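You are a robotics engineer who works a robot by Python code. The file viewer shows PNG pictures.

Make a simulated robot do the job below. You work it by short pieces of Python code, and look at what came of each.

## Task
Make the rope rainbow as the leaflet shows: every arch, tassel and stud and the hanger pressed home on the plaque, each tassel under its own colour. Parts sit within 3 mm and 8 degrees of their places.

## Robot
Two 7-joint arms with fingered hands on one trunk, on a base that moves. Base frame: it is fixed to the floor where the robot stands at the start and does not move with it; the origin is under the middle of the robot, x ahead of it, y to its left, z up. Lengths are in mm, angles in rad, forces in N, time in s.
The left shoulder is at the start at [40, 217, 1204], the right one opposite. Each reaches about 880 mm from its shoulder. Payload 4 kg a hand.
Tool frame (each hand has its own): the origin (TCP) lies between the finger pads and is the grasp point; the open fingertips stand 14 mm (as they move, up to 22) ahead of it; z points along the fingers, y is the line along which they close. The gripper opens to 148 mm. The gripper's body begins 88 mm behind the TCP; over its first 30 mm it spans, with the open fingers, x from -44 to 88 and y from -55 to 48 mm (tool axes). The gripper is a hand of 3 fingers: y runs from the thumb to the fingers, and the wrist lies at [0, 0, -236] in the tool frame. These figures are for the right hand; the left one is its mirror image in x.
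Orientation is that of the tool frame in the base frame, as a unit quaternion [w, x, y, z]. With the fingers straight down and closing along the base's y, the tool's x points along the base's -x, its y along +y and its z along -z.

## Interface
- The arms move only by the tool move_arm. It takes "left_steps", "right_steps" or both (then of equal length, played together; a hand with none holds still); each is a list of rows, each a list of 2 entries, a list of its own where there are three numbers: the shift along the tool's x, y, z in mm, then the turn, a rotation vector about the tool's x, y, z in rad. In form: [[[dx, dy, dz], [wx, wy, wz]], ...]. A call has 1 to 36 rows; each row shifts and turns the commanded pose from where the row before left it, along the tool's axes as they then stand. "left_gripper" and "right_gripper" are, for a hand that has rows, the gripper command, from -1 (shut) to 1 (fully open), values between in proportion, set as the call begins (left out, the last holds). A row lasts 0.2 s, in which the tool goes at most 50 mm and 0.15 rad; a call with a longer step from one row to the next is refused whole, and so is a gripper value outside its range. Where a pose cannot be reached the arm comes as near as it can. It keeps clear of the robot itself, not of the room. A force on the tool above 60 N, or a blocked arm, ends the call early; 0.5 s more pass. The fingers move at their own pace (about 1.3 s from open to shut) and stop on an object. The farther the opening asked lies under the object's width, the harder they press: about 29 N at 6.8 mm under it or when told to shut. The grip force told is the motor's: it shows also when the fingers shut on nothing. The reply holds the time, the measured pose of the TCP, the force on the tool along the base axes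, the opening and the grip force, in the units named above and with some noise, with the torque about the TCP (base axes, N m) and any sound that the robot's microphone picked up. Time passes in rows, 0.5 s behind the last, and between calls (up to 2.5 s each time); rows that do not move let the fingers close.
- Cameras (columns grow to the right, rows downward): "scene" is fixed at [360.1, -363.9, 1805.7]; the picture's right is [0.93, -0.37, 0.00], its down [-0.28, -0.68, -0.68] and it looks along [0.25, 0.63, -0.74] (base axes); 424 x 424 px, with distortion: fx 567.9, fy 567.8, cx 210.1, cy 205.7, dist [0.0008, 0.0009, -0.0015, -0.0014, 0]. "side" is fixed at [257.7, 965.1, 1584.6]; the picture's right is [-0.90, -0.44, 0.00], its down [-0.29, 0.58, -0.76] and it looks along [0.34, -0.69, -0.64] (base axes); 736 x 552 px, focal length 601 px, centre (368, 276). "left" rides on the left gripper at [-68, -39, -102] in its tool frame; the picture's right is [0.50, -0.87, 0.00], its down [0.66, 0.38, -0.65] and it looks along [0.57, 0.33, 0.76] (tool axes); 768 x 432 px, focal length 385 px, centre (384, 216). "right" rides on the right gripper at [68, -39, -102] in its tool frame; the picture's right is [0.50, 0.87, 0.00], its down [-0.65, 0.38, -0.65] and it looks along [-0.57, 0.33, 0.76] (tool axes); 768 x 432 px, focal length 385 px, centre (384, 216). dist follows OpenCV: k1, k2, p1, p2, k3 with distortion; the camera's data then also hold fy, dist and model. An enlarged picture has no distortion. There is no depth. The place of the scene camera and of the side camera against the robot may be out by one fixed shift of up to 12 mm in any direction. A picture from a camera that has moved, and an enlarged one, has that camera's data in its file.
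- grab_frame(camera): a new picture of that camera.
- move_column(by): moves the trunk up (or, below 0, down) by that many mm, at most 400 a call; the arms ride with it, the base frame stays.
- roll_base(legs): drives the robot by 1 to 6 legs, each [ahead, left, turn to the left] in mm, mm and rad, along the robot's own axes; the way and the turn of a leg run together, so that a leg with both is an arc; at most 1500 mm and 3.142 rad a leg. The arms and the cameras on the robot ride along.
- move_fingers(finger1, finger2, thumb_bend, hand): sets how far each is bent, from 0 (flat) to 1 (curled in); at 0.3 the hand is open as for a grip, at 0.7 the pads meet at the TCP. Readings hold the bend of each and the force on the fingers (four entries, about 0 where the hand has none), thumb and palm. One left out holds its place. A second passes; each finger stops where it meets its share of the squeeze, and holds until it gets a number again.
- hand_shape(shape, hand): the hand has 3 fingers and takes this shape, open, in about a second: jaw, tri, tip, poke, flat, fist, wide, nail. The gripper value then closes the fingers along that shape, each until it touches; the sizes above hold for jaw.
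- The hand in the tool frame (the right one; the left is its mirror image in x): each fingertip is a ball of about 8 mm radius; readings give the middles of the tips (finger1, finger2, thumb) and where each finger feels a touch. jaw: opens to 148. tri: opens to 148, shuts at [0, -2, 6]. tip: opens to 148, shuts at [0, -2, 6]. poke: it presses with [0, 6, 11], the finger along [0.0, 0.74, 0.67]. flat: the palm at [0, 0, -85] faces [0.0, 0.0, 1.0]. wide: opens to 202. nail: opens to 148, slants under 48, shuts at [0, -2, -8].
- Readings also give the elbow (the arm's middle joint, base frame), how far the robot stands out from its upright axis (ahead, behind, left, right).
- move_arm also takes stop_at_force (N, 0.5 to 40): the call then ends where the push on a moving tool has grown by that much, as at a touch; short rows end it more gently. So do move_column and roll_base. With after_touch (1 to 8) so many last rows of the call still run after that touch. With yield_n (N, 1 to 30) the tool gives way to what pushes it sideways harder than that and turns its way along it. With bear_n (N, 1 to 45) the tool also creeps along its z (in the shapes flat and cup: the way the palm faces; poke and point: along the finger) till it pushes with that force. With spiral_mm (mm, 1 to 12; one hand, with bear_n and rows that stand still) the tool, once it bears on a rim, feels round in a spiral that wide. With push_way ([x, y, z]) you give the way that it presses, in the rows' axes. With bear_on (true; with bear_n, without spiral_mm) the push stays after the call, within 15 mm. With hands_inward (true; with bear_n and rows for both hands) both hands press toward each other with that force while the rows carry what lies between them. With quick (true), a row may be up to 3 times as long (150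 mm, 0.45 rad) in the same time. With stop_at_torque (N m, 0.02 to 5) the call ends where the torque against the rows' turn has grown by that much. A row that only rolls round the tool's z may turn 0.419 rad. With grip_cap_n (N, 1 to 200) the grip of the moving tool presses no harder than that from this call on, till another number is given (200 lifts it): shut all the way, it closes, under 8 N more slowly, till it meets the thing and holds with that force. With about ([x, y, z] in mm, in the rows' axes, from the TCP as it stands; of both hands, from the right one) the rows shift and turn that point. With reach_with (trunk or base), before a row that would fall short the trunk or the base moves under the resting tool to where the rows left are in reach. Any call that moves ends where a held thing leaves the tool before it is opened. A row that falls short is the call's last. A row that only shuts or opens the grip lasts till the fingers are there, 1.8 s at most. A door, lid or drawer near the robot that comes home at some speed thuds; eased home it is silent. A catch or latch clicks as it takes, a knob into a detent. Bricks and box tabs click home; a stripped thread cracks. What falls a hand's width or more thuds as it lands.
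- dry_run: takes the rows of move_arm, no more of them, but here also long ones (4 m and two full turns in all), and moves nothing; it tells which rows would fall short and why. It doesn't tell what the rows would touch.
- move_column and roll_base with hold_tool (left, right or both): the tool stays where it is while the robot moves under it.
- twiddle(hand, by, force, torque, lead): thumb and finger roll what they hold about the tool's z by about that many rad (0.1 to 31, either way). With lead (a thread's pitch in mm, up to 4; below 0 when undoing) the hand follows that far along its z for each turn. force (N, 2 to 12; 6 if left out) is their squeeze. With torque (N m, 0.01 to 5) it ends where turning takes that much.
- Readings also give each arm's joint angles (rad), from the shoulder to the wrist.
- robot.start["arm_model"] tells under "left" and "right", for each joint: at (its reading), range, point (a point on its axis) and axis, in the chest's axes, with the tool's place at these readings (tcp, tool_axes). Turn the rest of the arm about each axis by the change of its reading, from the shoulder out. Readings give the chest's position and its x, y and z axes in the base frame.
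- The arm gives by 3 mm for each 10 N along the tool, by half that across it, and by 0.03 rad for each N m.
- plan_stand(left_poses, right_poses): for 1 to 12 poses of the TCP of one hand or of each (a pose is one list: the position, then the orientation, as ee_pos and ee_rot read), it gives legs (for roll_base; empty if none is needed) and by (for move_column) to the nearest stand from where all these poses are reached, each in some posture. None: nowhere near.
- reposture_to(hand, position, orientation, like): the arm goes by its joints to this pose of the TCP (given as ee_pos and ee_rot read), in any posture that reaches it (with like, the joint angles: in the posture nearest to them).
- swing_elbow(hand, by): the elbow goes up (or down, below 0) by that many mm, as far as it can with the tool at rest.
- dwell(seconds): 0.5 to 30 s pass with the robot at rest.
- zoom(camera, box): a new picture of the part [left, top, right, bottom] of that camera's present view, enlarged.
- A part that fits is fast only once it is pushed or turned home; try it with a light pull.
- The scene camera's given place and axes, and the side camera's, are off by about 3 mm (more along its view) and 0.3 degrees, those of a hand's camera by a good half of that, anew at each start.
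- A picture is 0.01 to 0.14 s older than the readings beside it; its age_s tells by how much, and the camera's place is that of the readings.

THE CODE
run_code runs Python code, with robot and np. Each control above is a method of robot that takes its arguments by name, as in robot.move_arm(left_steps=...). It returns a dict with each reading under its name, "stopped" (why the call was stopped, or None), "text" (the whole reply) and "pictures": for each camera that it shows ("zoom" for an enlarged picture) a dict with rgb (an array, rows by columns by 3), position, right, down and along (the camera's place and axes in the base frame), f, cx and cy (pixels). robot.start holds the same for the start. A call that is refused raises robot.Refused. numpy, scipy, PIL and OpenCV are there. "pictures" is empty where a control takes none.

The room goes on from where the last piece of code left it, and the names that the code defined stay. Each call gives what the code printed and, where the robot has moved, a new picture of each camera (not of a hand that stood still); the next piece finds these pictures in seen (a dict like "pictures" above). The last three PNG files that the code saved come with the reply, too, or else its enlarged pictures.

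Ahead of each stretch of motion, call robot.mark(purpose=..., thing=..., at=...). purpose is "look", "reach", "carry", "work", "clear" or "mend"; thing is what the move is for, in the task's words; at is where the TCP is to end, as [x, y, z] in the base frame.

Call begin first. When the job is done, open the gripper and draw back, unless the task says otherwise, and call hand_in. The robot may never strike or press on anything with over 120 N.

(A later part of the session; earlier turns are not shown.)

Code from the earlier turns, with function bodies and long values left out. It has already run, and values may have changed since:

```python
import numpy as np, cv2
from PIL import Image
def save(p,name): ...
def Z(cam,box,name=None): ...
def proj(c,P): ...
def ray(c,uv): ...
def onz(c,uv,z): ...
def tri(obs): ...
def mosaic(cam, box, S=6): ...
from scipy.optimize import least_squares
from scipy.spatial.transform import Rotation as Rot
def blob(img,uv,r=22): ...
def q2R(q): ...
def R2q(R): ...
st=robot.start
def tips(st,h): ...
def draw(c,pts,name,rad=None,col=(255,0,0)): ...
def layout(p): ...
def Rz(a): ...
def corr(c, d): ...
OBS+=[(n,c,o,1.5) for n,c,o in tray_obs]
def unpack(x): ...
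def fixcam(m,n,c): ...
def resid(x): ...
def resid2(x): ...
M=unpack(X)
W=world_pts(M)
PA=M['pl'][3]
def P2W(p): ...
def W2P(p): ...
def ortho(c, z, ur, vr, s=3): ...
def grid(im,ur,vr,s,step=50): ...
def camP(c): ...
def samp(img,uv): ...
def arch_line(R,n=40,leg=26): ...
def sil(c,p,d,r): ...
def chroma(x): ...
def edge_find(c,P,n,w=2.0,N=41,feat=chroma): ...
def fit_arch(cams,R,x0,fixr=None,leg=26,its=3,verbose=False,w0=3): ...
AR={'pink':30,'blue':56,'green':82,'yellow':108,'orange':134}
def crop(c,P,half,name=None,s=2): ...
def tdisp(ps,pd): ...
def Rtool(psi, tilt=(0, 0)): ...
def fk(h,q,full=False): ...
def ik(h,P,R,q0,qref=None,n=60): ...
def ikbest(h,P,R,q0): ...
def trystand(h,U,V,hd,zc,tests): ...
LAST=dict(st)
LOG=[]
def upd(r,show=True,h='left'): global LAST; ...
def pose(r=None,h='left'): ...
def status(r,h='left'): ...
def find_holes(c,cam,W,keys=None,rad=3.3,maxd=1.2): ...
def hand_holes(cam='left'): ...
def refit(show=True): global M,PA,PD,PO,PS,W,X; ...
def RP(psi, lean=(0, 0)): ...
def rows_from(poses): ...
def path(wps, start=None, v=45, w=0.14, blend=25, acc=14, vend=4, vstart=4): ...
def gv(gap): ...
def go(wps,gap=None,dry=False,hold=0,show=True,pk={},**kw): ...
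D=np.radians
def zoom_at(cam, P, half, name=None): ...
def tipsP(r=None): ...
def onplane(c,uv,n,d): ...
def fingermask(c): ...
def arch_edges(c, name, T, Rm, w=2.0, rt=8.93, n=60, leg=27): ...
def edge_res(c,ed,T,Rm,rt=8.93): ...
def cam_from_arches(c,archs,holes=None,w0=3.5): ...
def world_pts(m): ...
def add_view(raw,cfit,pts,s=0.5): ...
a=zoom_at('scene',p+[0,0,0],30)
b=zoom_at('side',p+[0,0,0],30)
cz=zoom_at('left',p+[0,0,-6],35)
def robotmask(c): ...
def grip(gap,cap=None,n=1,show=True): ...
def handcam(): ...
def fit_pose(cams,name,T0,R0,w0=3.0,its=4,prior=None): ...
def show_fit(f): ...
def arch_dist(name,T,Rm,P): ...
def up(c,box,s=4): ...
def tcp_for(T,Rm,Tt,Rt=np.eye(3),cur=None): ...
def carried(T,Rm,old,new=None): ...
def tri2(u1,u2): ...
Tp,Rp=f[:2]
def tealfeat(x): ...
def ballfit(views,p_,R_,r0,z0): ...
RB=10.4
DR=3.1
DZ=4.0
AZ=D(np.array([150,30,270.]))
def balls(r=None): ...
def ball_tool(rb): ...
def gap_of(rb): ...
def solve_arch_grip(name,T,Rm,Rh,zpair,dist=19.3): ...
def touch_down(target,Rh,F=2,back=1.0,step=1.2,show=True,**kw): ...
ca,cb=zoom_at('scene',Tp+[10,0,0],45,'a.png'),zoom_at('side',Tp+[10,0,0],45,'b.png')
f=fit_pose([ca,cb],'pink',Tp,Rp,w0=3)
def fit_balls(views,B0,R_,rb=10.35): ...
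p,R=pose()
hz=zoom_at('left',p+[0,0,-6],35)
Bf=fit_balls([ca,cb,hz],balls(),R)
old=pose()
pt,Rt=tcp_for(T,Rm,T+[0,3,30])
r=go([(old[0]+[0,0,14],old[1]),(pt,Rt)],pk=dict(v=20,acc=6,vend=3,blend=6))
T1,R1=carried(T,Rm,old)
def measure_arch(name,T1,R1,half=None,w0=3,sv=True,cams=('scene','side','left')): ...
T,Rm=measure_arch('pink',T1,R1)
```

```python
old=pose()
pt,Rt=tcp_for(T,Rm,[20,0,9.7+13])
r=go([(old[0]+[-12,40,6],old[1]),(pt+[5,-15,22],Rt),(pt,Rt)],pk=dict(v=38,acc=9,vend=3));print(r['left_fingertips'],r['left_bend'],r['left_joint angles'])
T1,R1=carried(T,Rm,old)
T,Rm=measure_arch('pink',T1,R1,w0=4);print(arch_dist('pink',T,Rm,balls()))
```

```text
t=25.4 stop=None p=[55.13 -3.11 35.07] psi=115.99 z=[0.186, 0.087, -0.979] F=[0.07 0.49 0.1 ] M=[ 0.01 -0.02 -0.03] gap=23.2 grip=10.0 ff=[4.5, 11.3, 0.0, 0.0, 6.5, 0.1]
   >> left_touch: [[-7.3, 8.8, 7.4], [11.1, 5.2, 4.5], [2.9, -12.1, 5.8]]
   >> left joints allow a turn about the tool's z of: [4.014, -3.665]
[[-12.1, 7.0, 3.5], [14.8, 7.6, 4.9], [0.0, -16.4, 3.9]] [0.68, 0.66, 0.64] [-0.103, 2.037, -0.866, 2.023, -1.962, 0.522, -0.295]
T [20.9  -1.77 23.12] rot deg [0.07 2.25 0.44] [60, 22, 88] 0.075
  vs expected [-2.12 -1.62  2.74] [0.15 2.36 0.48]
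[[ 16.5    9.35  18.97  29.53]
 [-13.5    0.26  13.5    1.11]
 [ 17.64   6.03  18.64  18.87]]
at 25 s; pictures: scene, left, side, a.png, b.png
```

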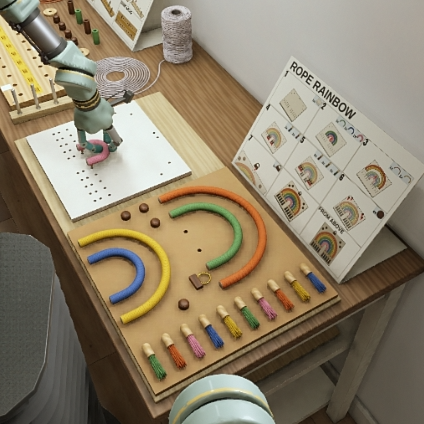

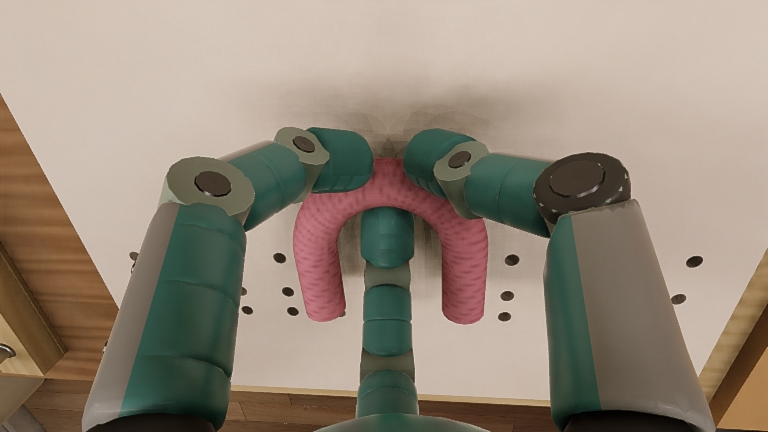

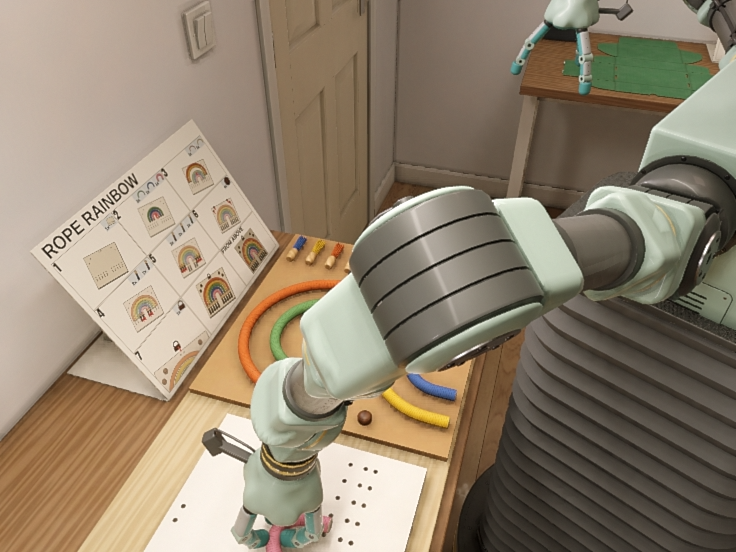

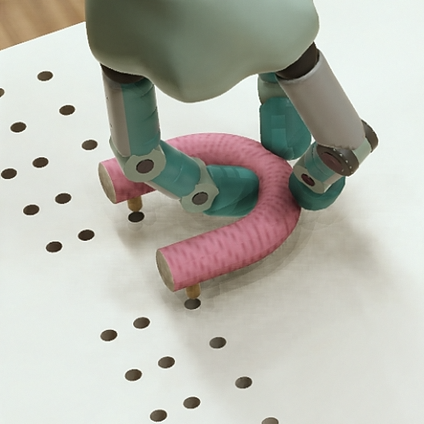

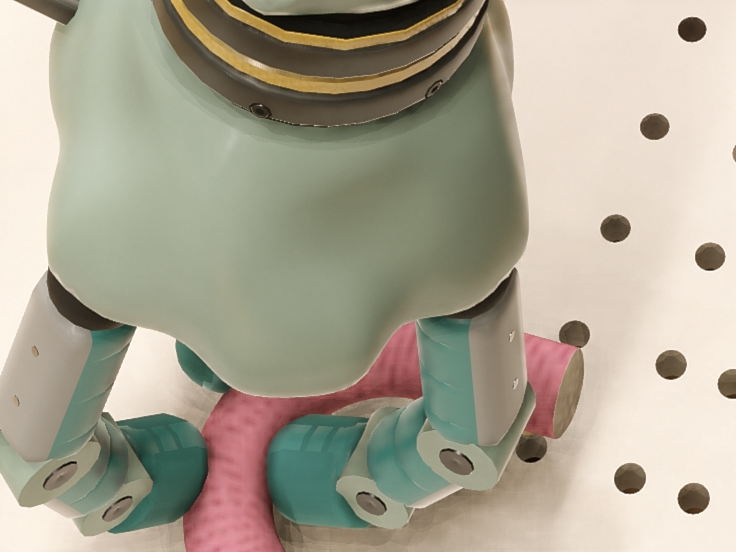

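```python
def cam_from_holes(c,ho,prior=(1.5,0.004)):
    def rs(d):
        cc=corr(c,d);return np.r_[np.array([proj(cc,W2P(W[k]))-uv for k,uv in ho.items()]).ravel()/0.2,d[:3]/prior[0],d[3:]/prior[1]]
    s=least_squares(rs,np.zeros(6),loss='soft_l1',x_scale=[1,1,1,.005,.005,.005]);return s.x,np.sqrt(np.mean((s.fun[:-6]*0.2)**2))
hc=handcam();ho=find_holes(hc['raw'],'left',W,rad=3.5);print({k:(v-proj(hc,W2P(W[k]))).round(1).tolist() for k,v in ho.items()})
d,e=cam_from_holes(hc,ho);print(d[:3],d[3:]*1000,e, corr(hc,d)['position']-hc['position'])
ca=zoom_at('scene',[20,0,10],50);h2=find_holes(ca['raw'],'scene',W,rad=3.5);print('scene',np.array([v-proj(ca,W2P(W[k])) for k,v in h2.items()]).mean(0),len(h2))
cb=zoom_at('side',[20,0,10],50)
for cams in ([ca,cb],[corr(hc,d)],[ca,cb,corr(hc,d)]):
    f=fit_pose(cams,'pink',T,Rm,w0=2);show_fit(f)
def pegs(name,T,Rm): return T+np.array([[-20,AR[name],-18.4],[-20,-AR[name],-18.4]])@Rm.T
print(pegs('pink',f[0],f[1]))
OBS.append(('left',hc['raw'],ho,0.3));refit();status(LAST)
```

```text
{'aL1': [-0.1, 0.1], 'tL1': [-0.1, 0.2], 'uL1': [-0.0, 0.2], 'aR1': [0.5, 0.1], 'tR1': [0.4, 0.2], 'uR1': [0.3, 0.1], 'uL2': [-0.2, 0.1], 'aR4': [0.8, 0.1]}
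[-0.16 -0.14  0.41] [-0.69  0.46  0.09] 0.02724924660873977 [-0.08  0.21 -0.41]
scene [-0.12 -0.04] 17
T [20.93 -1.65 23.04] rot deg [0.02 2.41 0.53] [61, 22] 0.068
T [20.76 -1.68 22.83] rot deg [0.29 2.01 0.35] [91] 0.089
T [20.88 -1.69 23.05] rot deg [-0.02  2.22  0.4 ] [61, 23, 89] 0.084
[[ -0.03  28.16   5.43]
 [  0.39 -31.84   5.44]]
cost 21.2 pl [469.5532, 688.3674, 842.2288, 0.148] sd [0.4702, 0.5074, 1.2293, 0.0009] left [-1.1785, 0.2202, 1.3592, 0.0011, 0.0008, 0.0014]
nuis [[-0.1, -0.0, 0.2, 0.4, 1.0, -0.3], [-0.1, 0.2, -0.0, -1.9, -0.4, -0.3], [0.1, 0.1, -0.2, -0.3, 0.5, -0.9], [-0.0, -0.0, 0.2, 0.2, -0.2, 0.1]]
t=25.4 stop=None p=[55.09 -3.12 34.87] psi=116.00 z=[0.186, 0.087, -0.979] F=[0.07 0.49 0.1 ] M=[ 0.01 -0.02 -0.03] gap=23.2 grip=10.0 ff=[4.5, 11.3, 0.0, 0.0, 6.5, 0.1]
   >> left_touch: [[-7.3, 8.8, 7.4], [11.1, 5.2, 4.5], [2.9, -12.1, 5.8]]
   >> left joints allow a turn about the tool's z of: [4.014, -3.665]
at 25 s; pictures: 184_zoom.png, 186_zoom.png
```

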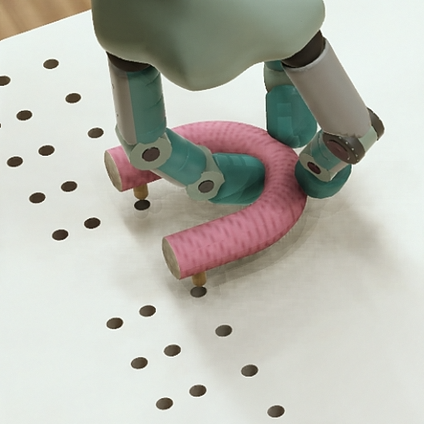

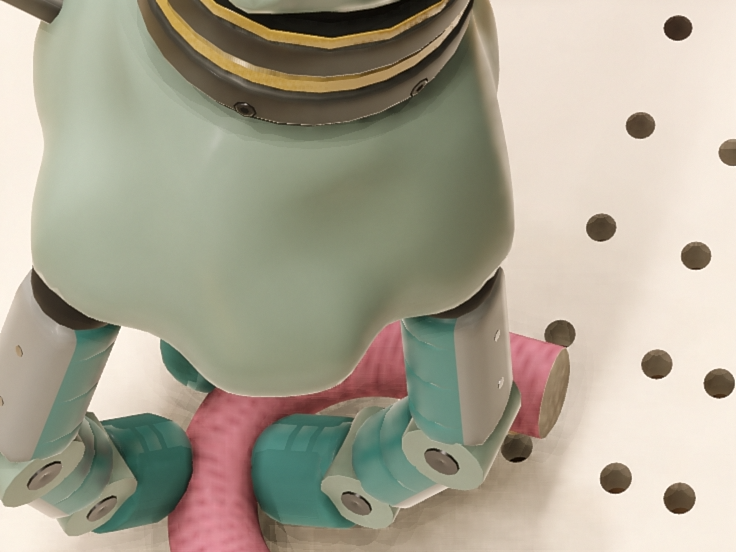

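```python
def camB(c): 
    B=np.stack([c['right'],c['down'],c['along']],1);U,_,Vt=np.linalg.svd(B);return U@Vt
Rt0=q2R(st['left_ee_rot']);MR=Rt0.T@camB(st['pictures']['left']);MT=Rt0.T@(st['pictures']['left']['position']-np.array(st['left_ee_pos']));print(MR.round(4),MT)
for ob in OBS:
    if ob[0]=='left':
        c_=ob[1];Rt_=camB(c_)@MR.T;pc=c_['position']-Rt_@MT
        rec=min(LOG+[st],key=lambda r_:np.linalg.norm(np.array(r_['left_ee_pos'])-pc))
        print(rec['clock'],pc-np.array(rec['left_ee_pos']),Rot.from_matrix(Rt_@q2R(rec['left_ee_rot']).T).as_rotvec()*1000,c_.get('age_s'))
p,R=pose();hz=zoom_at('left',p+[0,0,-6],35)
Bf=fit_balls([ca,cb,hz],balls(),R);print(Bf-balls());print(arch_dist('pink',f[0],f[1],Bf));draw(hz,balls(),'c.png',RB)
print(LAST['text'])
```

```text
[[ 0.5   0.66  0.57]
 [-0.87  0.38  0.33]
 [-0.   -0.65  0.76]] [ -66.   -39.  -102.8]
0.0 [0. 0. 0.] [0. 0. 0.] 0.027
2.5 [ 1.63 -1.25 -0.27] [ 3.05 -1.19 -1.  ] 0.037
5.8 [ 1.95  0.37 -0.91] [-1.81  0.8  -1.95] 0.039
8.6 [ 1.34  0.87 -0.99] [ 0.66  2.34 -0.27] 0.016
25.4 [ 0.32 -0.35  0.9 ] [-0.06  4.88 -0.95] 0.043
[[-2.46 -0.78  0.85]
 [-3.19 -0.33  1.2 ]
 [-3.05 -0.03  1.64]]
[[ 13.85   9.98  17.07  35.8 ]
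 [-16.75   1.21  16.79   4.12]
 [ 14.83   7.38  16.56  26.46]]
clock: 25.4
left_ee_pos: [524.5, 693.4, 877.1]
left_ee_rot: [0.099, -0.295, 0.95, 0.029]
left_contact_force: [0.0, 0.5, 0.1]
left_moment: [0.01, -0.02, -0.03]
left_finger_gap: 23.2
left_grip_force: 10.0
left_shape: jaw
left_bend: [0.68, 0.66, 0.64]
left_finger forces: [4.5, 11.3, 0.0, 0.0, 6.5, 0.1]
left_fingertips: [[-12.1, 7.0, 3.5], [14.8, 7.6, 4.9], [0.0, -16.4, 3.9]]
left_touch: [[-7.3, 8.8, 7.4], [11.1, 5.2, 4.5], [2.9, -12.1, 5.8]]
left_joint angles: [-0.103, 2.037, -0.866, 2.023, -1.962, 0.522, -0.295]
left_elbow: [337.1, 701.6, 1349.5]
right_ee_pos: [432.9, -226.5, 1134.8]
right_ee_rot: [0.0, 0.137, 0.991, -0.001]
right_contact_force: [0.9, 0.3, -0.7]
right_moment: [0.0, -0.01, 0.04]
right_finger_gap: 147.9
right_grip_force: 0.0
right_shape: jaw
right_bend: [0.3, 0.3, 0.3]
right_finger forces: [0.1, 0.1, 0.0, 0.0, 0.0, 0.0]
right_fingertips: [[70.6, 41.2, 6.1], [-71.2, 40.2, 6.3], [0.4, -81.7, 5.8]]
right_joint angles: [1.894, 1.023, -1.45, 1.93, -2.169, 2.396, 1.63]
right_elbow: [209.9, -368.9, 1280.1]
left joints allow a turn about the tool's z of: [4.014, -3.665]
trunk travel left (down, up): [-377.0, 129.0]
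robot x, y, heading: [117.7, 189.3, -0.278]
stands out: [502.0, 276.0, 650.0, 582.0]
chest position: [119.0, 189.0, 1206.7]
chest axes: [[0.9621, -0.2728, -0.0029], [0.2728, 0.9621, -0.0007], [0.003, -0.0001, 1.0]]
at 25 s; pictures: c.png
```

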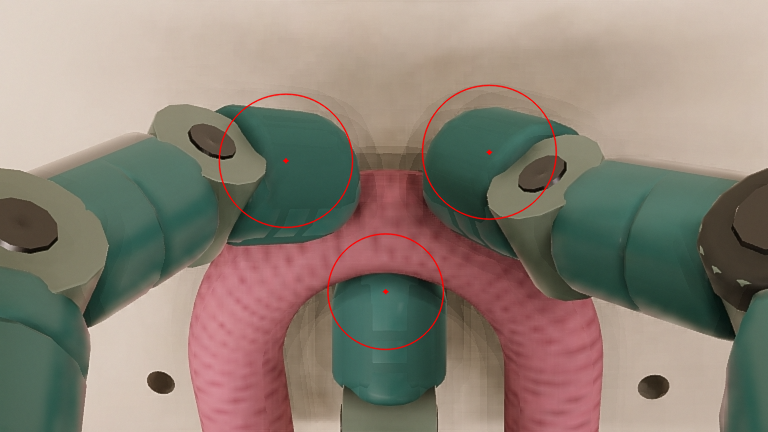

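```python
a30,ce=D(30),np.arctan2(0.65,0.76)
al=np.array([np.cos(a30)*np.sin(ce),np.sin(a30)*np.sin(ce),np.cos(ce)]);ri=np.array([0.5,-np.cos(a30),0]);MRn=np.stack([ri,np.cross(al,ri),al],1)
MTs=[];MRs=[]
for ob in OBS:
    if ob[0]=='left':
        c_=fixcam(M,'left',ob[1]);rec=min(LOG+[st],key=lambda r_:np.linalg.norm(np.array(r_['left_ee_pos'])+q2R(r_['left_ee_rot'])@[-68,-39,-102]-c_['position']))
        Re=q2R(rec['left_ee_rot']);MTs.append(Re.T@(c_['position']-np.array(rec['left_ee_pos'])));MRs.append(Rot.from_matrix(Re.T@camB(c_)@MRn.T).as_rotvec())
print(np.array(MTs),np.array(MRs)*1000)
MT=np.mean(MTs,0);MR=Rot.from_rotvec(np.mean(MRs,0)).as_matrix()@MRn
def tool_from_cam(c):  # c: corrected, plaque frame
    R=camB(c)@MR.T;return c['position']-R@MT,R
vs=[camP(fixcam(M,n,v['raw'])) for n,v in (('scene',a),('side',b),('left',cz))]
p_,R_=tool_from_cam(vs[2]);x_,n_,e_=ballfit(vs,p_,R_,24.9,6.3);print(x_,n_,e_,'tool-frame offsets',x_[3:6]@R_,x_[6:9]@R_)
p_,R_=tool_from_cam(hz);t_=np.array(LAST['left_fingertips'])+np.stack([DR*np.cos(AZ),DR*np.sin(AZ),DZ+0*AZ],1);print((Bf-p_)@R_-t_)
```

```text
[[ -65.67  -37.45 -101.91]
 [ -67.51  -38.6  -101.54]
 [ -67.53  -38.42 -100.93]
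 [ -67.44  -38.47 -101.33]
 [ -66.29  -38.27 -102.42]] [[ 0.77  4.33 -0.63]
 [-2.49  4.02  0.36]
 [ 1.69  6.07  1.33]
 [ 1.35  4.52 -0.37]
 [-1.7   8.39  0.83]]
[ 3.33  3.37 10.47 -1.74 -0.49  0.57 -2.21 -0.64 -0.57] 144 0.2597461950501849 tool-frame offsets [ 1.75  0.44 -0.57] [2.23 0.55 0.57]
[[ 1.43  0.19 -0.34]
 [ 1.8   0.9  -0.67]
 [ 1.45  1.12 -1.15]]
at 25 s; pictures: none, as the robot has not moved
```

```python
MT=MT-np.array([1.7,0.6,0]);DR,DZ=3.3,3.5
def upd(r,show=True,h='left'):
    global LAST
    raw=robot.grab_frame(camera='left')['pictures']['left']
    r['cam']={k:v for k,v in raw.items() if k!='rgb'}
    LAST=r;LOG.append({k:v for k,v in r.items() if k!='pictures'})
    if show: status(r,h)
    return r
def pose(r=None,h='left'):
    r=LAST if r is None else r
    if 'cam' in r and h=='left': return tool_from_cam(camP(fixcam(M,'left',r['cam'])))
    return W2P(r[h+'_ee_pos']),Rz(PA).T@q2R(r[h+'_ee_rot'])
def status(r,h='left'):
    p,R=pose(r,h);F=np.array(r.get(h+'_mean force',r[h+'_contact_force']))@Rz(PA);ff=r[h+'_finger forces']
    print(f"t={r['clock']} p={p} psi={np.degrees(np.arctan2(R[1,1],R[0,1])):.2f} z={np.round(R[:2,2],3).tolist()} F={F.round(1)} gap={r[h+'_finger_gap']} grip={r[h+'_grip_force']} ff={[ff[0],ff[1],ff[4]]} q={np.round(r[h+'_joint angles'],1).tolist()}")
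    known=set(st.keys())|{'left_mean force','right_mean force','left_touch',"left joints allow a turn about the tool's z of"}
    for l in r['text'].split('\n'):
        if l.split(':')[0] not in known: print('   >>',l)
upd(dict(LAST))
T,Rm=f[0],f[1]
old=pose()
pt,Rt=tcp_for(T,Rm,[20,0,18.4+1.5]);print(pt-old[0])
r=go([(pt,Rt)],pk=dict(v=3,acc=3,vend=2));print(pose()[0]-pt,Rot.from_matrix(pose()[1]@Rt.T).as_rotvec()*1000)
T1,R1=carried(T,Rm,old)
T,Rm=measure_arch('pink',T1,R1,w0=2);print(pegs('pink',T,Rm))
```

```text
t=25.4 p=[52.29 -3.63 35.37] psi=115.99 z=[0.183, 0.087] F=[0.1 0.5 0.1] gap=23.2 grip=10.0 ff=[4.5, 11.3, 6.5] q=[-0.1, 2.0, -0.9, 2.0, -2.0, 0.5, -0.3]
[-1.4   1.46 -1.94]
t=26.1 p=[51.17 -2.26 34.46] psi=115.51 z=[0.22, 0.088] F=[-0.5 -0.2 -1.3] gap=22.0 grip=9.2 ff=[4.0, 10.6, 6.3] q=[-0.1, 2.0, -0.9, 2.0, -2.1, 0.5, -0.2]
[ 0.28 -0.09  1.03] [ 2.05  1.37 -1.11]
T [20.33  0.02 21.02] rot deg [ 1.    0.66 -0.1 ] [64, 16, 87] 0.088
  vs expected [0.06 0.05 0.04] [ 0.89  0.58 -0.04]
[[  0.17  30.37   3.37]
 [  0.06 -29.62   2.32]]
at 26 s; pictures: scene, side, a.png, b.png
```

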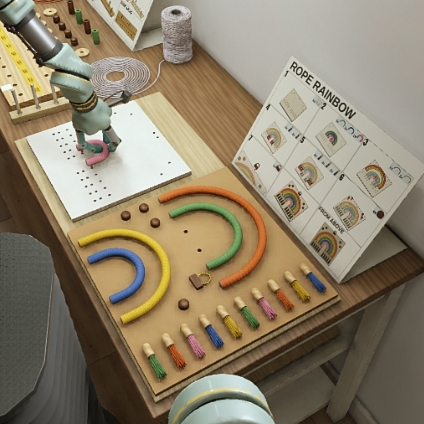

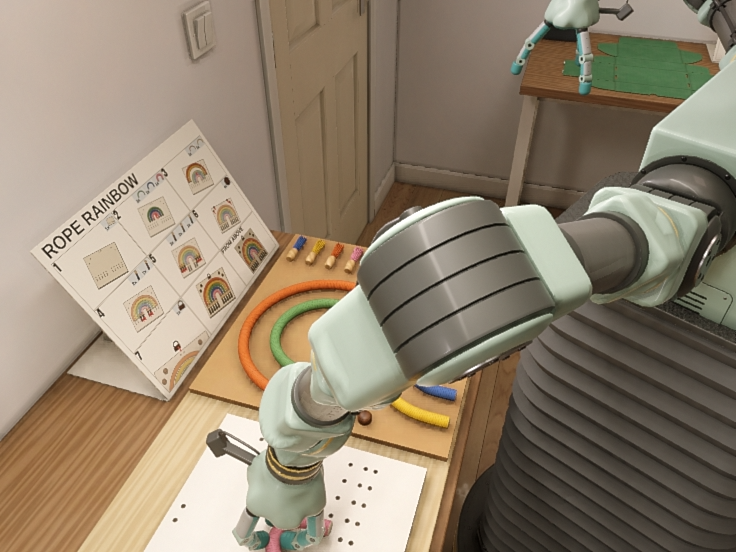

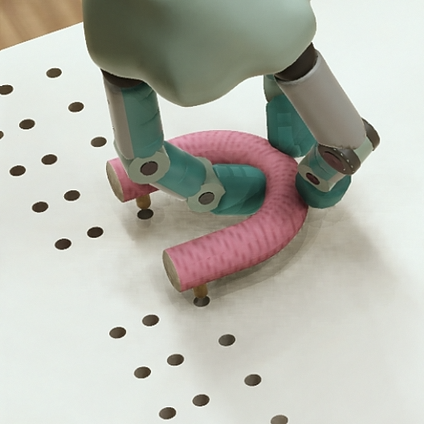

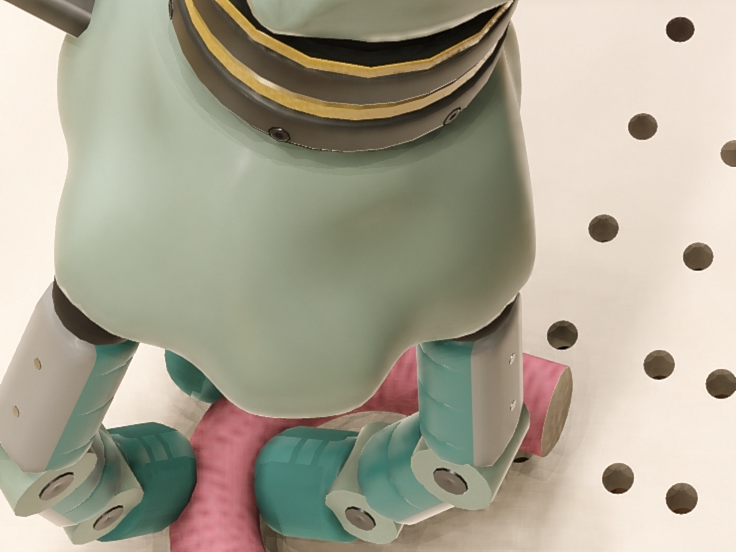

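```python
old=pose()
pt,Rt=tcp_for(T,Rm,[20,-0.1,10.5])
r=touch_down(pt,Rt,F=2,back=0,step=1.5)
T1,R1=carried(T,Rm,old)
T,Rm=measure_arch('pink',T1,R1,w0=3);print(pegs('pink',T,Rm))
```

```text
t=28.1 p=[50.84  0.11 24.21] psi=115.37 z=[0.228, 0.071] F=[ 1.5 -0.5  1.1] gap=23.0 grip=11.4 ff=[4.8, 12.2, 8.0] q=[-0.0, 2.0, -0.9, 2.0, -2.1, 0.5, -0.2]
   >> stopped in row 7 (left hand): the force on the tool changed by as much as was asked; the commanded pose now lies on the row's line, as far along as the tool got
T [20.41  1.79 14.17] rot deg [-0.8   5.89 -1.03] [56, 9, 87] 0.122
  vs expected [ 0.29 -0.44  3.7 ] [-0.8   5.75 -0.79]
[[ -0.86  31.91  -2.53]
 [ -1.89 -28.07  -1.64]]
at 28 s; pictures: scene, left, side, a.png, b.png
```

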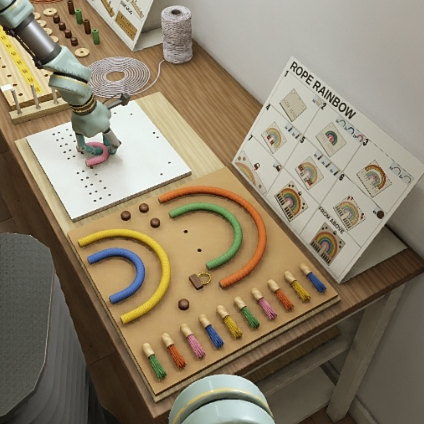

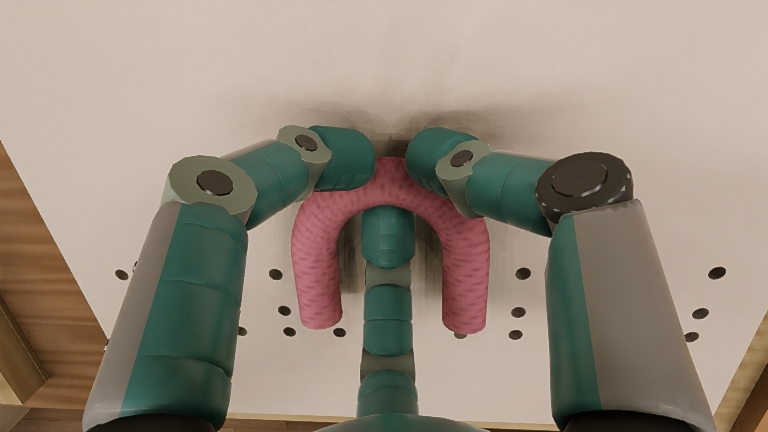

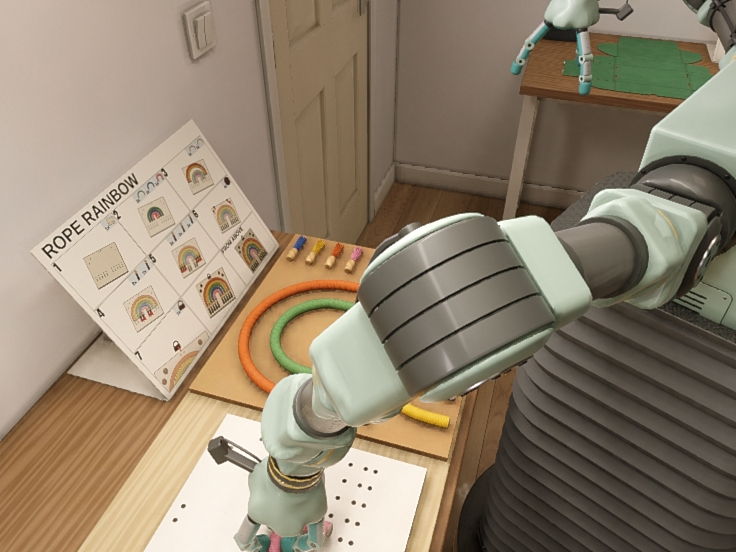

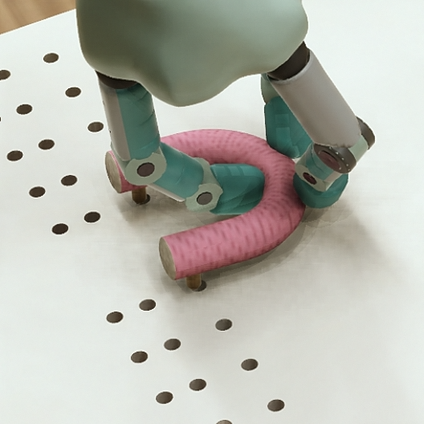

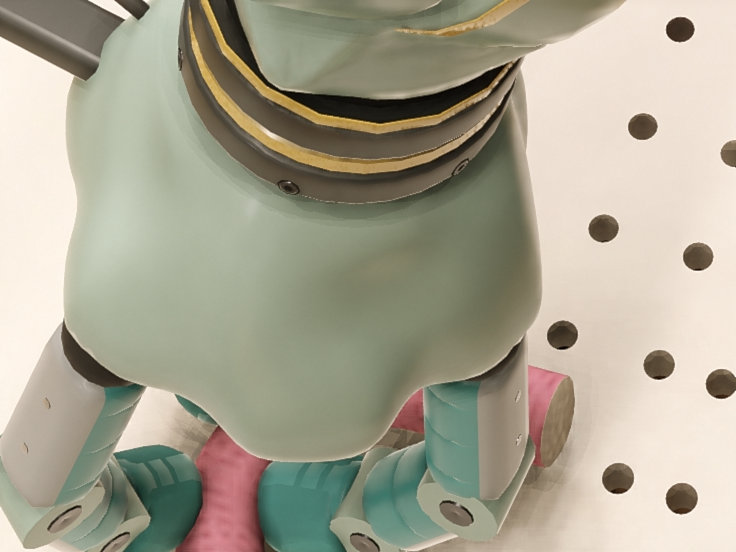

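```python
ca=zoom_at('scene',[0,0,5],20);hc=handcam();ho=find_holes(hc['raw'],'left',W,rad=3.5);d,e=cam_from_holes(hc,ho);print(d[:3],d[3:]*1000)
f=fit_pose([ca,corr(hc,d),zoom_at('side',[10,-10,10],40)],'pink',T,Rm,w0=2);show_fit(f);print(pegs('pink',f[0],f[1]))
def big(c,P,half,s=8,circ=[]):
    uv=proj(c,P);u,v=int(uv[0]),int(uv[1]);u0,v0=max(u-half,0),max(v-half,0)
    im=np.ascontiguousarray(cv2.resize(c['rgb'][v0:v0+2*half,u0:u0+2*half],None,fx=s,fy=s,interpolation=cv2.INTER_CUBIC))
    t=np.linspace(0,2*np.pi,30)
    for C,r_,col in circ:
        e=(proj(c,np.asarray(C)+r_*np.stack([np.cos(t),np.sin(t),0*t],1))-[u0,v0]+0.5)*s
        cv2.polylines(im,[e.astype(np.int32)],True,col,1,cv2.LINE_AA)
    return im
pg_=pegs('pink',f[0],f[1])
ims=[big(ca,[0,v,4],36,10,[([0,v,0],3.5,(0,255,0))]) for v in (30,-30)]
Image.fromarray(np.hstack(ims)).save('a.png')
print(LAST['text'])
```

```text
[ 0.76  0.79 -0.86] [-0.5   1.82 -0.84]
T [20.05  0.65 15.19] rot deg [-0.87  5.89 -0.94] [57, 90, 9] 0.113
[[ -1.26  30.73  -1.54]
 [ -2.2  -29.26  -0.58]]
clock: 28.1
left_ee_pos: [520.3, 695.2, 868.4]
left_ee_rot: [0.119, -0.291, 0.949, 0.017]
left_contact_force: [1.6, -0.3, 1.1]
left_moment: [-0.01, 0.03, 0.05]
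left_finger_gap: 23.0
left_grip_force: 11.4
left_shape: jaw
left_bend: [0.68, 0.67, 0.64]
left_finger forces: [4.8, 12.2, 0.1, 0.0, 8.0, 0.0]
left_fingertips: [[-11.9, 5.7, 4.0], [14.8, 6.5, 3.9], [0.0, -16.4, 3.9]]
left_touch: [[-6.5, 7.9, 6.7], [9.7, 5.8, 4.9], [3.1, -11.9, 5.9]]
left_joint angles: [-0.037, 2.004, -0.946, 2.032, -2.105, 0.485, -0.187]
left_elbow: [328.7, 709.1, 1340.6]
right_ee_pos: [432.8, -226.6, 1134.8]
right_ee_rot: [0.0, 0.137, 0.991, -0.001]
right_contact_force: [0.5, -0.2, 0.3]
right_moment: [-0.03, 0.0, 0.0]
right_finger_gap: 147.9
right_grip_force: 0.0
right_shape: jaw
right_bend: [0.3, 0.3, 0.3]
right_finger forces: [0.0, 0.0, 0.1, 0.1, 0.0, 0.0]
right_fingertips: [[70.6, 41.2, 6.1], [-71.2, 40.2, 6.3], [0.4, -81.7, 5.8]]
right_joint angles: [1.894, 1.023, -1.449, 1.93, -2.169, 2.396, 1.63]
right_elbow: [209.9, -368.9, 1280.1]
left joints allow a turn about the tool's z of: [3.84, -3.665]
trunk travel left (down, up): [-378.0, 128.0]
robot x, y, heading: [117.7, 189.3, -0.278]
stands out: [502.0, 276.0, 651.0, 582.0]
chest position: [119.0, 188.9, 1206.7]
chest axes: [[0.9621, -0.2728, -0.003], [0.2728, 0.9621, -0.0006], [0.003, -0.0002, 1.0]]
stopped in row 7 (left hand): the force on the tool changed by as much as was asked; the commanded pose now lies on the row's line, as far along as the tool got
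at 28 s; pictures: a.png
```

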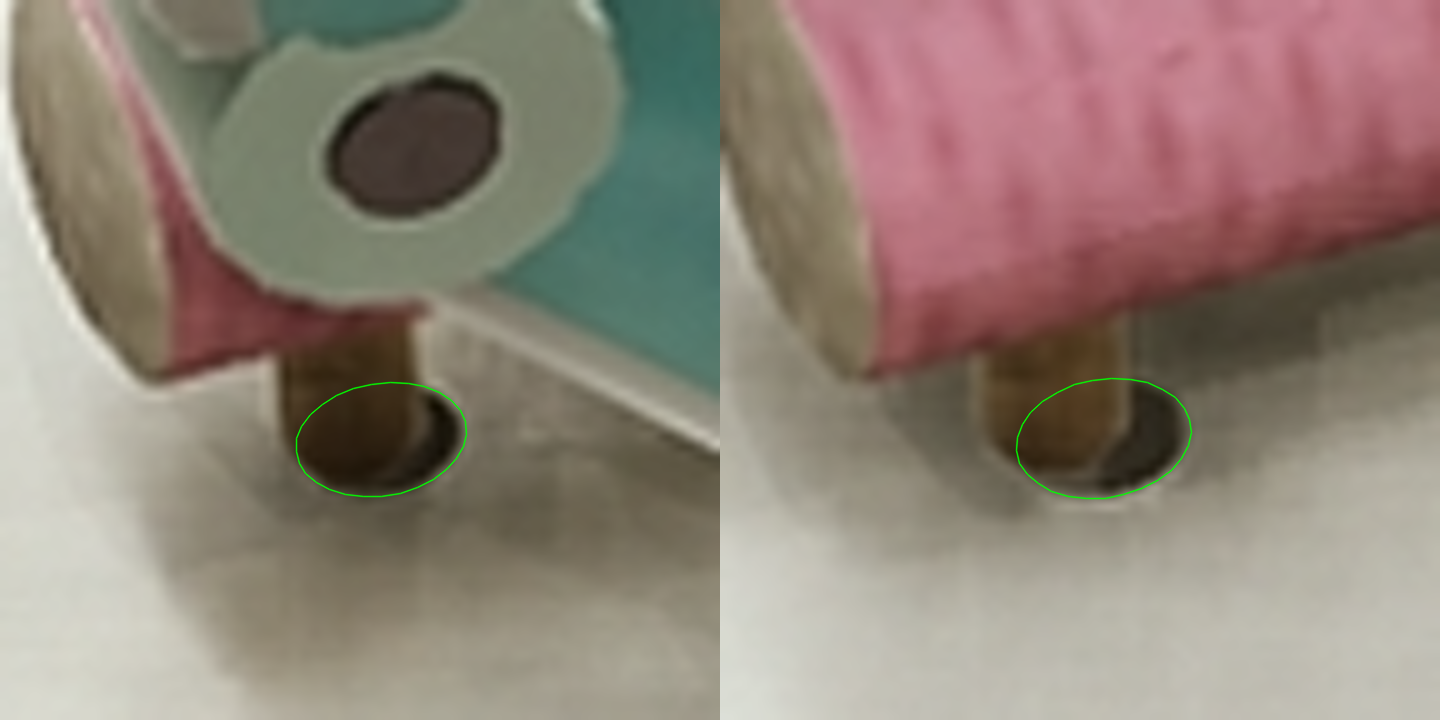

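```python
LOC={}
def local_pose(hc,d):
    LAST['loc']=tool_from_cam(corr(hc,d));return LAST['loc']
_pose=pose
def pose(r=None,h='left'):
    r=LAST if r is None else r
    return r['loc'] if ('loc' in r and h=='left') else _pose(r,h)
def localize(show=True):
    hc=handcam();ho=find_holes(hc['raw'],'left',W,rad=3.35)
    if len(ho)>=4:
        d,e=cam_from_holes(hc,ho,(0.8,0.002));local_pose(hc,d);hc2=corr(hc,d)
        if show: print('  loc',len(ho),d[:3].round(1),(d[3:]*1000).round(1),round(e,2))
        return hc2
    return hc
def measure_arch(name,T1,R1,half=None,w0=3,sv=True,cams=('scene','side','left')):
    half=half or AR[name]+22
    cs_=[]
    for n,fn in(('scene','a.png'),('side',None)):
        if n in cams: cs_.append(zoom_at(n,T1+R1@[AR[name]/2-15,0,-5],half,fn if sv else None))
    if 'left' in cams: cs_.append(localize())
    f=fit_pose(cs_,name,T1,R1,w0=w0);show_fit(f);print('  vs expected',f[0]-T1,np.degrees(Rot.from_matrix(f[1]@R1.T).as_rotvec()))
    print('  pegs',pegs(name,f[0],f[1]).round(1).tolist())
    return f[0],f[1]
def peg_pic(pts,name='b.png'):
    ims=[]
    for P in pts:
        c=zoom_at('scene',np.r_[P[:2],5],20);ims.append(big(c,np.r_[P[:2],5],50,5,[(np.r_[P[:2],0],3.3,(0,255,0))]))
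    Image.fromarray(np.hstack(ims)).save(name)
T,Rm=measure_arch('pink',f[0],f[1],w0=2)
old=pose()
pt,Rt=tcp_for(T,Rm,[20.1,0,16.8]);print(pt-old[0])
r=go([(pt,Rt)],pk=dict(v=10,acc=5,vend=3,vstart=3))
T1,R1=carried(T,Rm,old)
T,Rm=measure_arch('pink',T1,R1,w0=3);peg_pic([(0,30),(0,-30)])
```

```text
loc 10 [ 0.8  0.8 -0.9] [-0.7  1.7 -0.8] 0.05
T [20.05  0.67 15.15] rot deg [-0.89  5.85 -1.04] [56, 9, 89] 0.116
  vs expected [ 0.    0.01 -0.04] [-0.03 -0.05 -0.09]
  pegs [[-1.2, 30.8, -1.6], [-2.2, -29.2, -0.6]]
[-1.12 -0.31  4.67]
t=29.1 p=[48.99  0.55 29.4 ] psi=116.47 z=[0.327, 0.093] F=[ 0.8 -0.7  1. ] gap=22.5 grip=14.1 ff=[6.3, 14.4, 9.6] q=[0.2, 2.0, -1.1, 2.1, -2.5, 0.6, 0.1]
  loc 12 [ 0.1  0.8 -0.5] [-0.5  0.2  0.2] 0.06
T [19.29  1.3  16.92] rot deg [-0.1   0.58  0.7 ] [58, 4, 91] 0.096
  vs expected [-0.54 -0.41  0.78] [-0.2   0.8   0.43]
  pegs [[-1.3, 31.0, -1.3], [-0.5, -29.0, -1.2]]
at 29 s; pictures: scene, left, side, a.png, b.png
```

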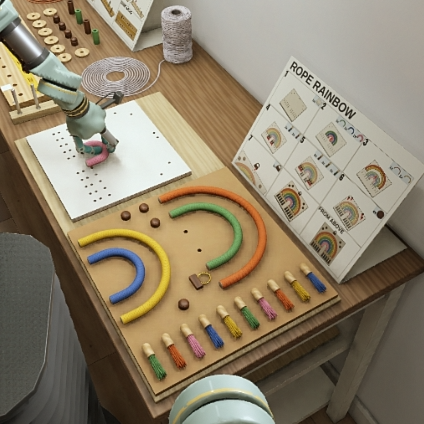

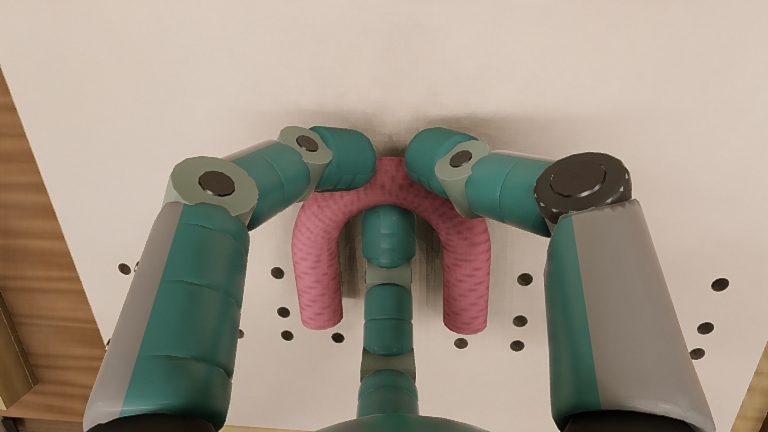

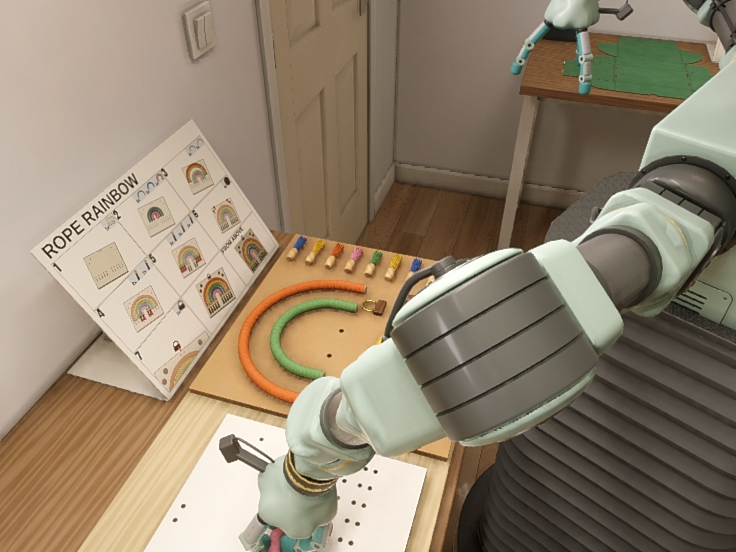

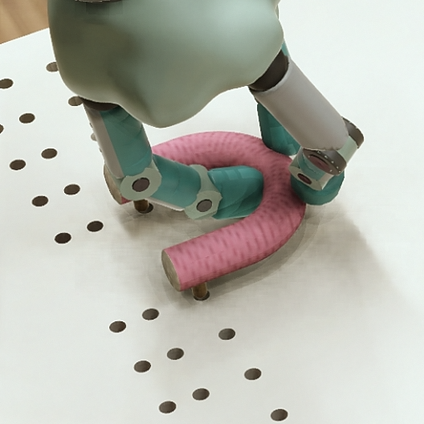

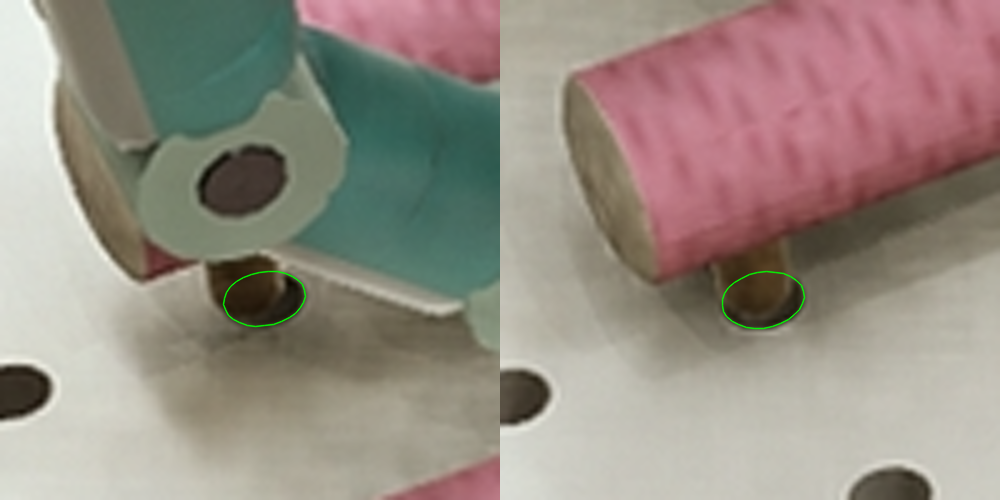

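```python
old=pose()
pt,Rt=tcp_for(T,Rm,[20.1,-0.1,15.0]);print(pt-old[0])
r=go([(np.r_[pt[:2],old[0][2]-0.2],Rt),(pt,Rt)],pk=dict(v=1.5,w=0.02,acc=5,vend=3,vstart=3,blend=0.2))
localize();T1,R1=carried(T,Rm,old)
T,Rm=measure_arch('pink',T1,R1,w0=3);peg_pic([(0,30),(0,-30)])
```

```text
[ 0.66 -1.78 -1.63]
t=30.3 p=[49.67 -1.16 28.96] psi=115.87 z=[0.333, 0.087] F=[0.9 0.4 0.9] gap=22.9 grip=9.7 ff=[4.2, 11.1, 6.7] q=[0.2, 2.0, -1.1, 2.1, -2.5, 0.6, 0.1]
  loc 12 [1.5 0.3 0.8] [-0.7  1.   0.4] 0.29
  loc 12 [1.4 0.3 0.8] [-0.7  1.   0.4] 0.28
T [19.92 -0.22 15.08] rot deg [-1.77  1.62 -1.  ] [55, 6, 92] 0.118
  vs expected [0.03 1.24 0.3 ] [-1.47  1.3  -1.12]
  pegs [[-0.1, 29.6, -3.7], [-1.1, -30.4, -1.8]]
at 30 s; pictures: scene, side, a.png, b.png
```

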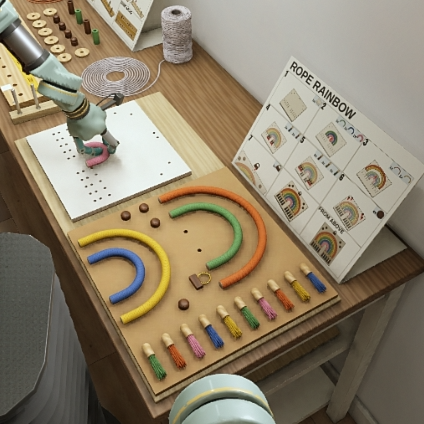

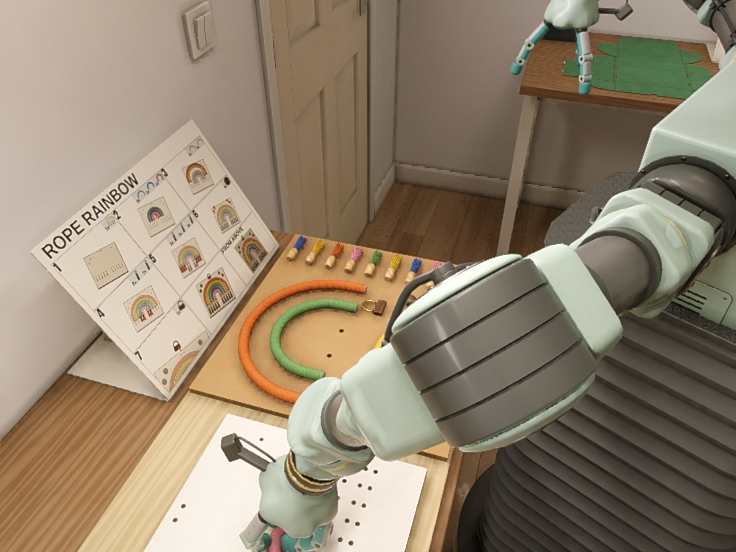

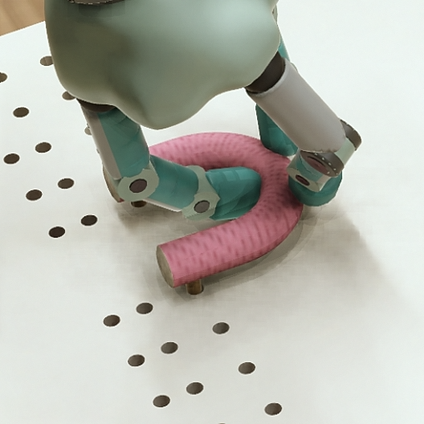

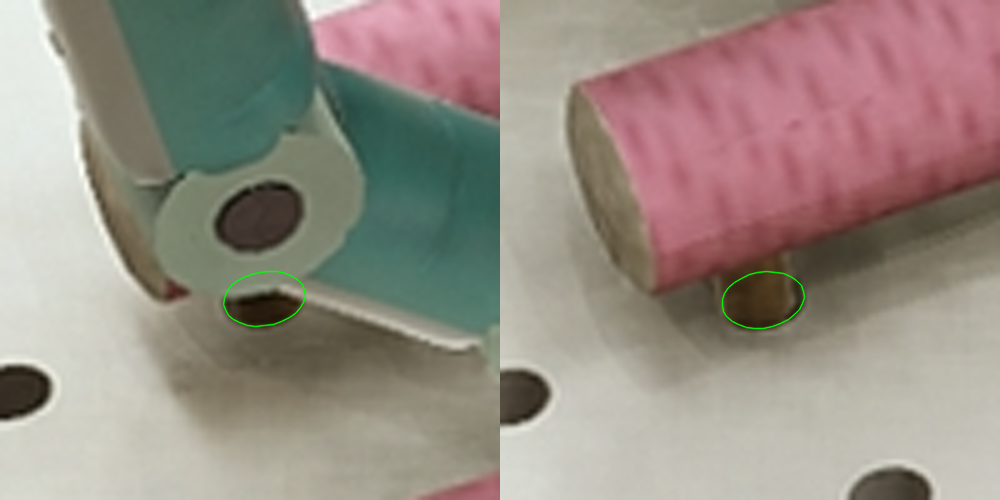

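```python
def cam_from_holes(c,ho,prior=(1.5,0.004)):
    ho=dict(ho)
    for it in range(4):
        ks=list(ho);PW=np.array([W2P(W[k]) for k in ks]);UV=np.array([ho[k] for k in ks])
        def rs(d): return np.r_[(proj(corr(c,d),PW)-UV).ravel()/0.15,d[:3]/prior[0],d[3:]/prior[1]]
        s=least_squares(rs,np.zeros(6),loss='cauchy' if it else 'soft_l1',x_scale=[1,1,1,.005,.005,.005])
        e=np.linalg.norm(s.fun[:-6].reshape(-1,2),axis=1)*0.15
        if e.max()<0.35 or len(ho)<=4: break
        ho.pop(ks[int(e.argmax())])
    return s.x,np.sqrt(np.mean(e**2))
T,Rm=measure_arch('pink',T,Rm,w0=2,sv=False)
old=pose()
pt,Rt=tcp_for(T,Rm,[20.2,0,12.5],Rz(D(0.2)));print(pt-old[0])
r=go([(np.r_[pt[:2],old[0][2]-0.2],Rt),(pt,Rt)],pk=dict(v=1.5,w=0.02,acc=5,vend=3,vstart=3,blend=0.2),hold=2)
localize();T1,R1=carried(T,Rm,old)
T,Rm=measure_arch('pink',T1,R1,w0=3);peg_pic([(0,30),(0,-30)]);print(balls())
```

```text
loc 12 [1.4 0.2 0.8] [-1.3  1.3  0.2] 0.08
T [19.94 -0.21 15.2 ] rot deg [-1.85  1.49 -1.15] [55, 5, 90] 0.091
  vs expected [0.02 0.02 0.13] [-0.09 -0.13 -0.15]
  pegs [[0.1, 29.6, -3.6], [-1.1, -30.4, -1.7]]
[-0.04  0.46 -2.03]
t=31.6 p=[49.16 -1.44 25.46] psi=116.87 z=[0.357, 0.127] F=[-0.6  0.5  0.1] gap=22.6 grip=10.0 ff=[4.5, 11.5, 5.7] q=[0.2, 2.0, -1.1, 2.1, -2.6, 0.7, 0.1]
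  loc 12 [ 0.9  0.2 -0.8] [-0.6  0.5  1.2] 0.09
  loc 12 [ 0.9  0.2 -0.8] [-0.6  0.5  1.2] 0.09
T [20.41 -0.18 12.31] rot deg [-1.05  0.74 -0.17] [51, 4, 92] 0.078
  vs expected [ 0.04  0.01 -0.13] [-1.28  0.88 -0.08]
  pegs [[0.3, 29.5, -6.4], [0.1, -30.4, -5.3]]
[[ 59.81  12.28  24.63]
 [ 33.84  -0.57  11.91]
 [ 60.6  -19.15  20.32]]
at 32 s; pictures: scene, side, a.png, b.png
```

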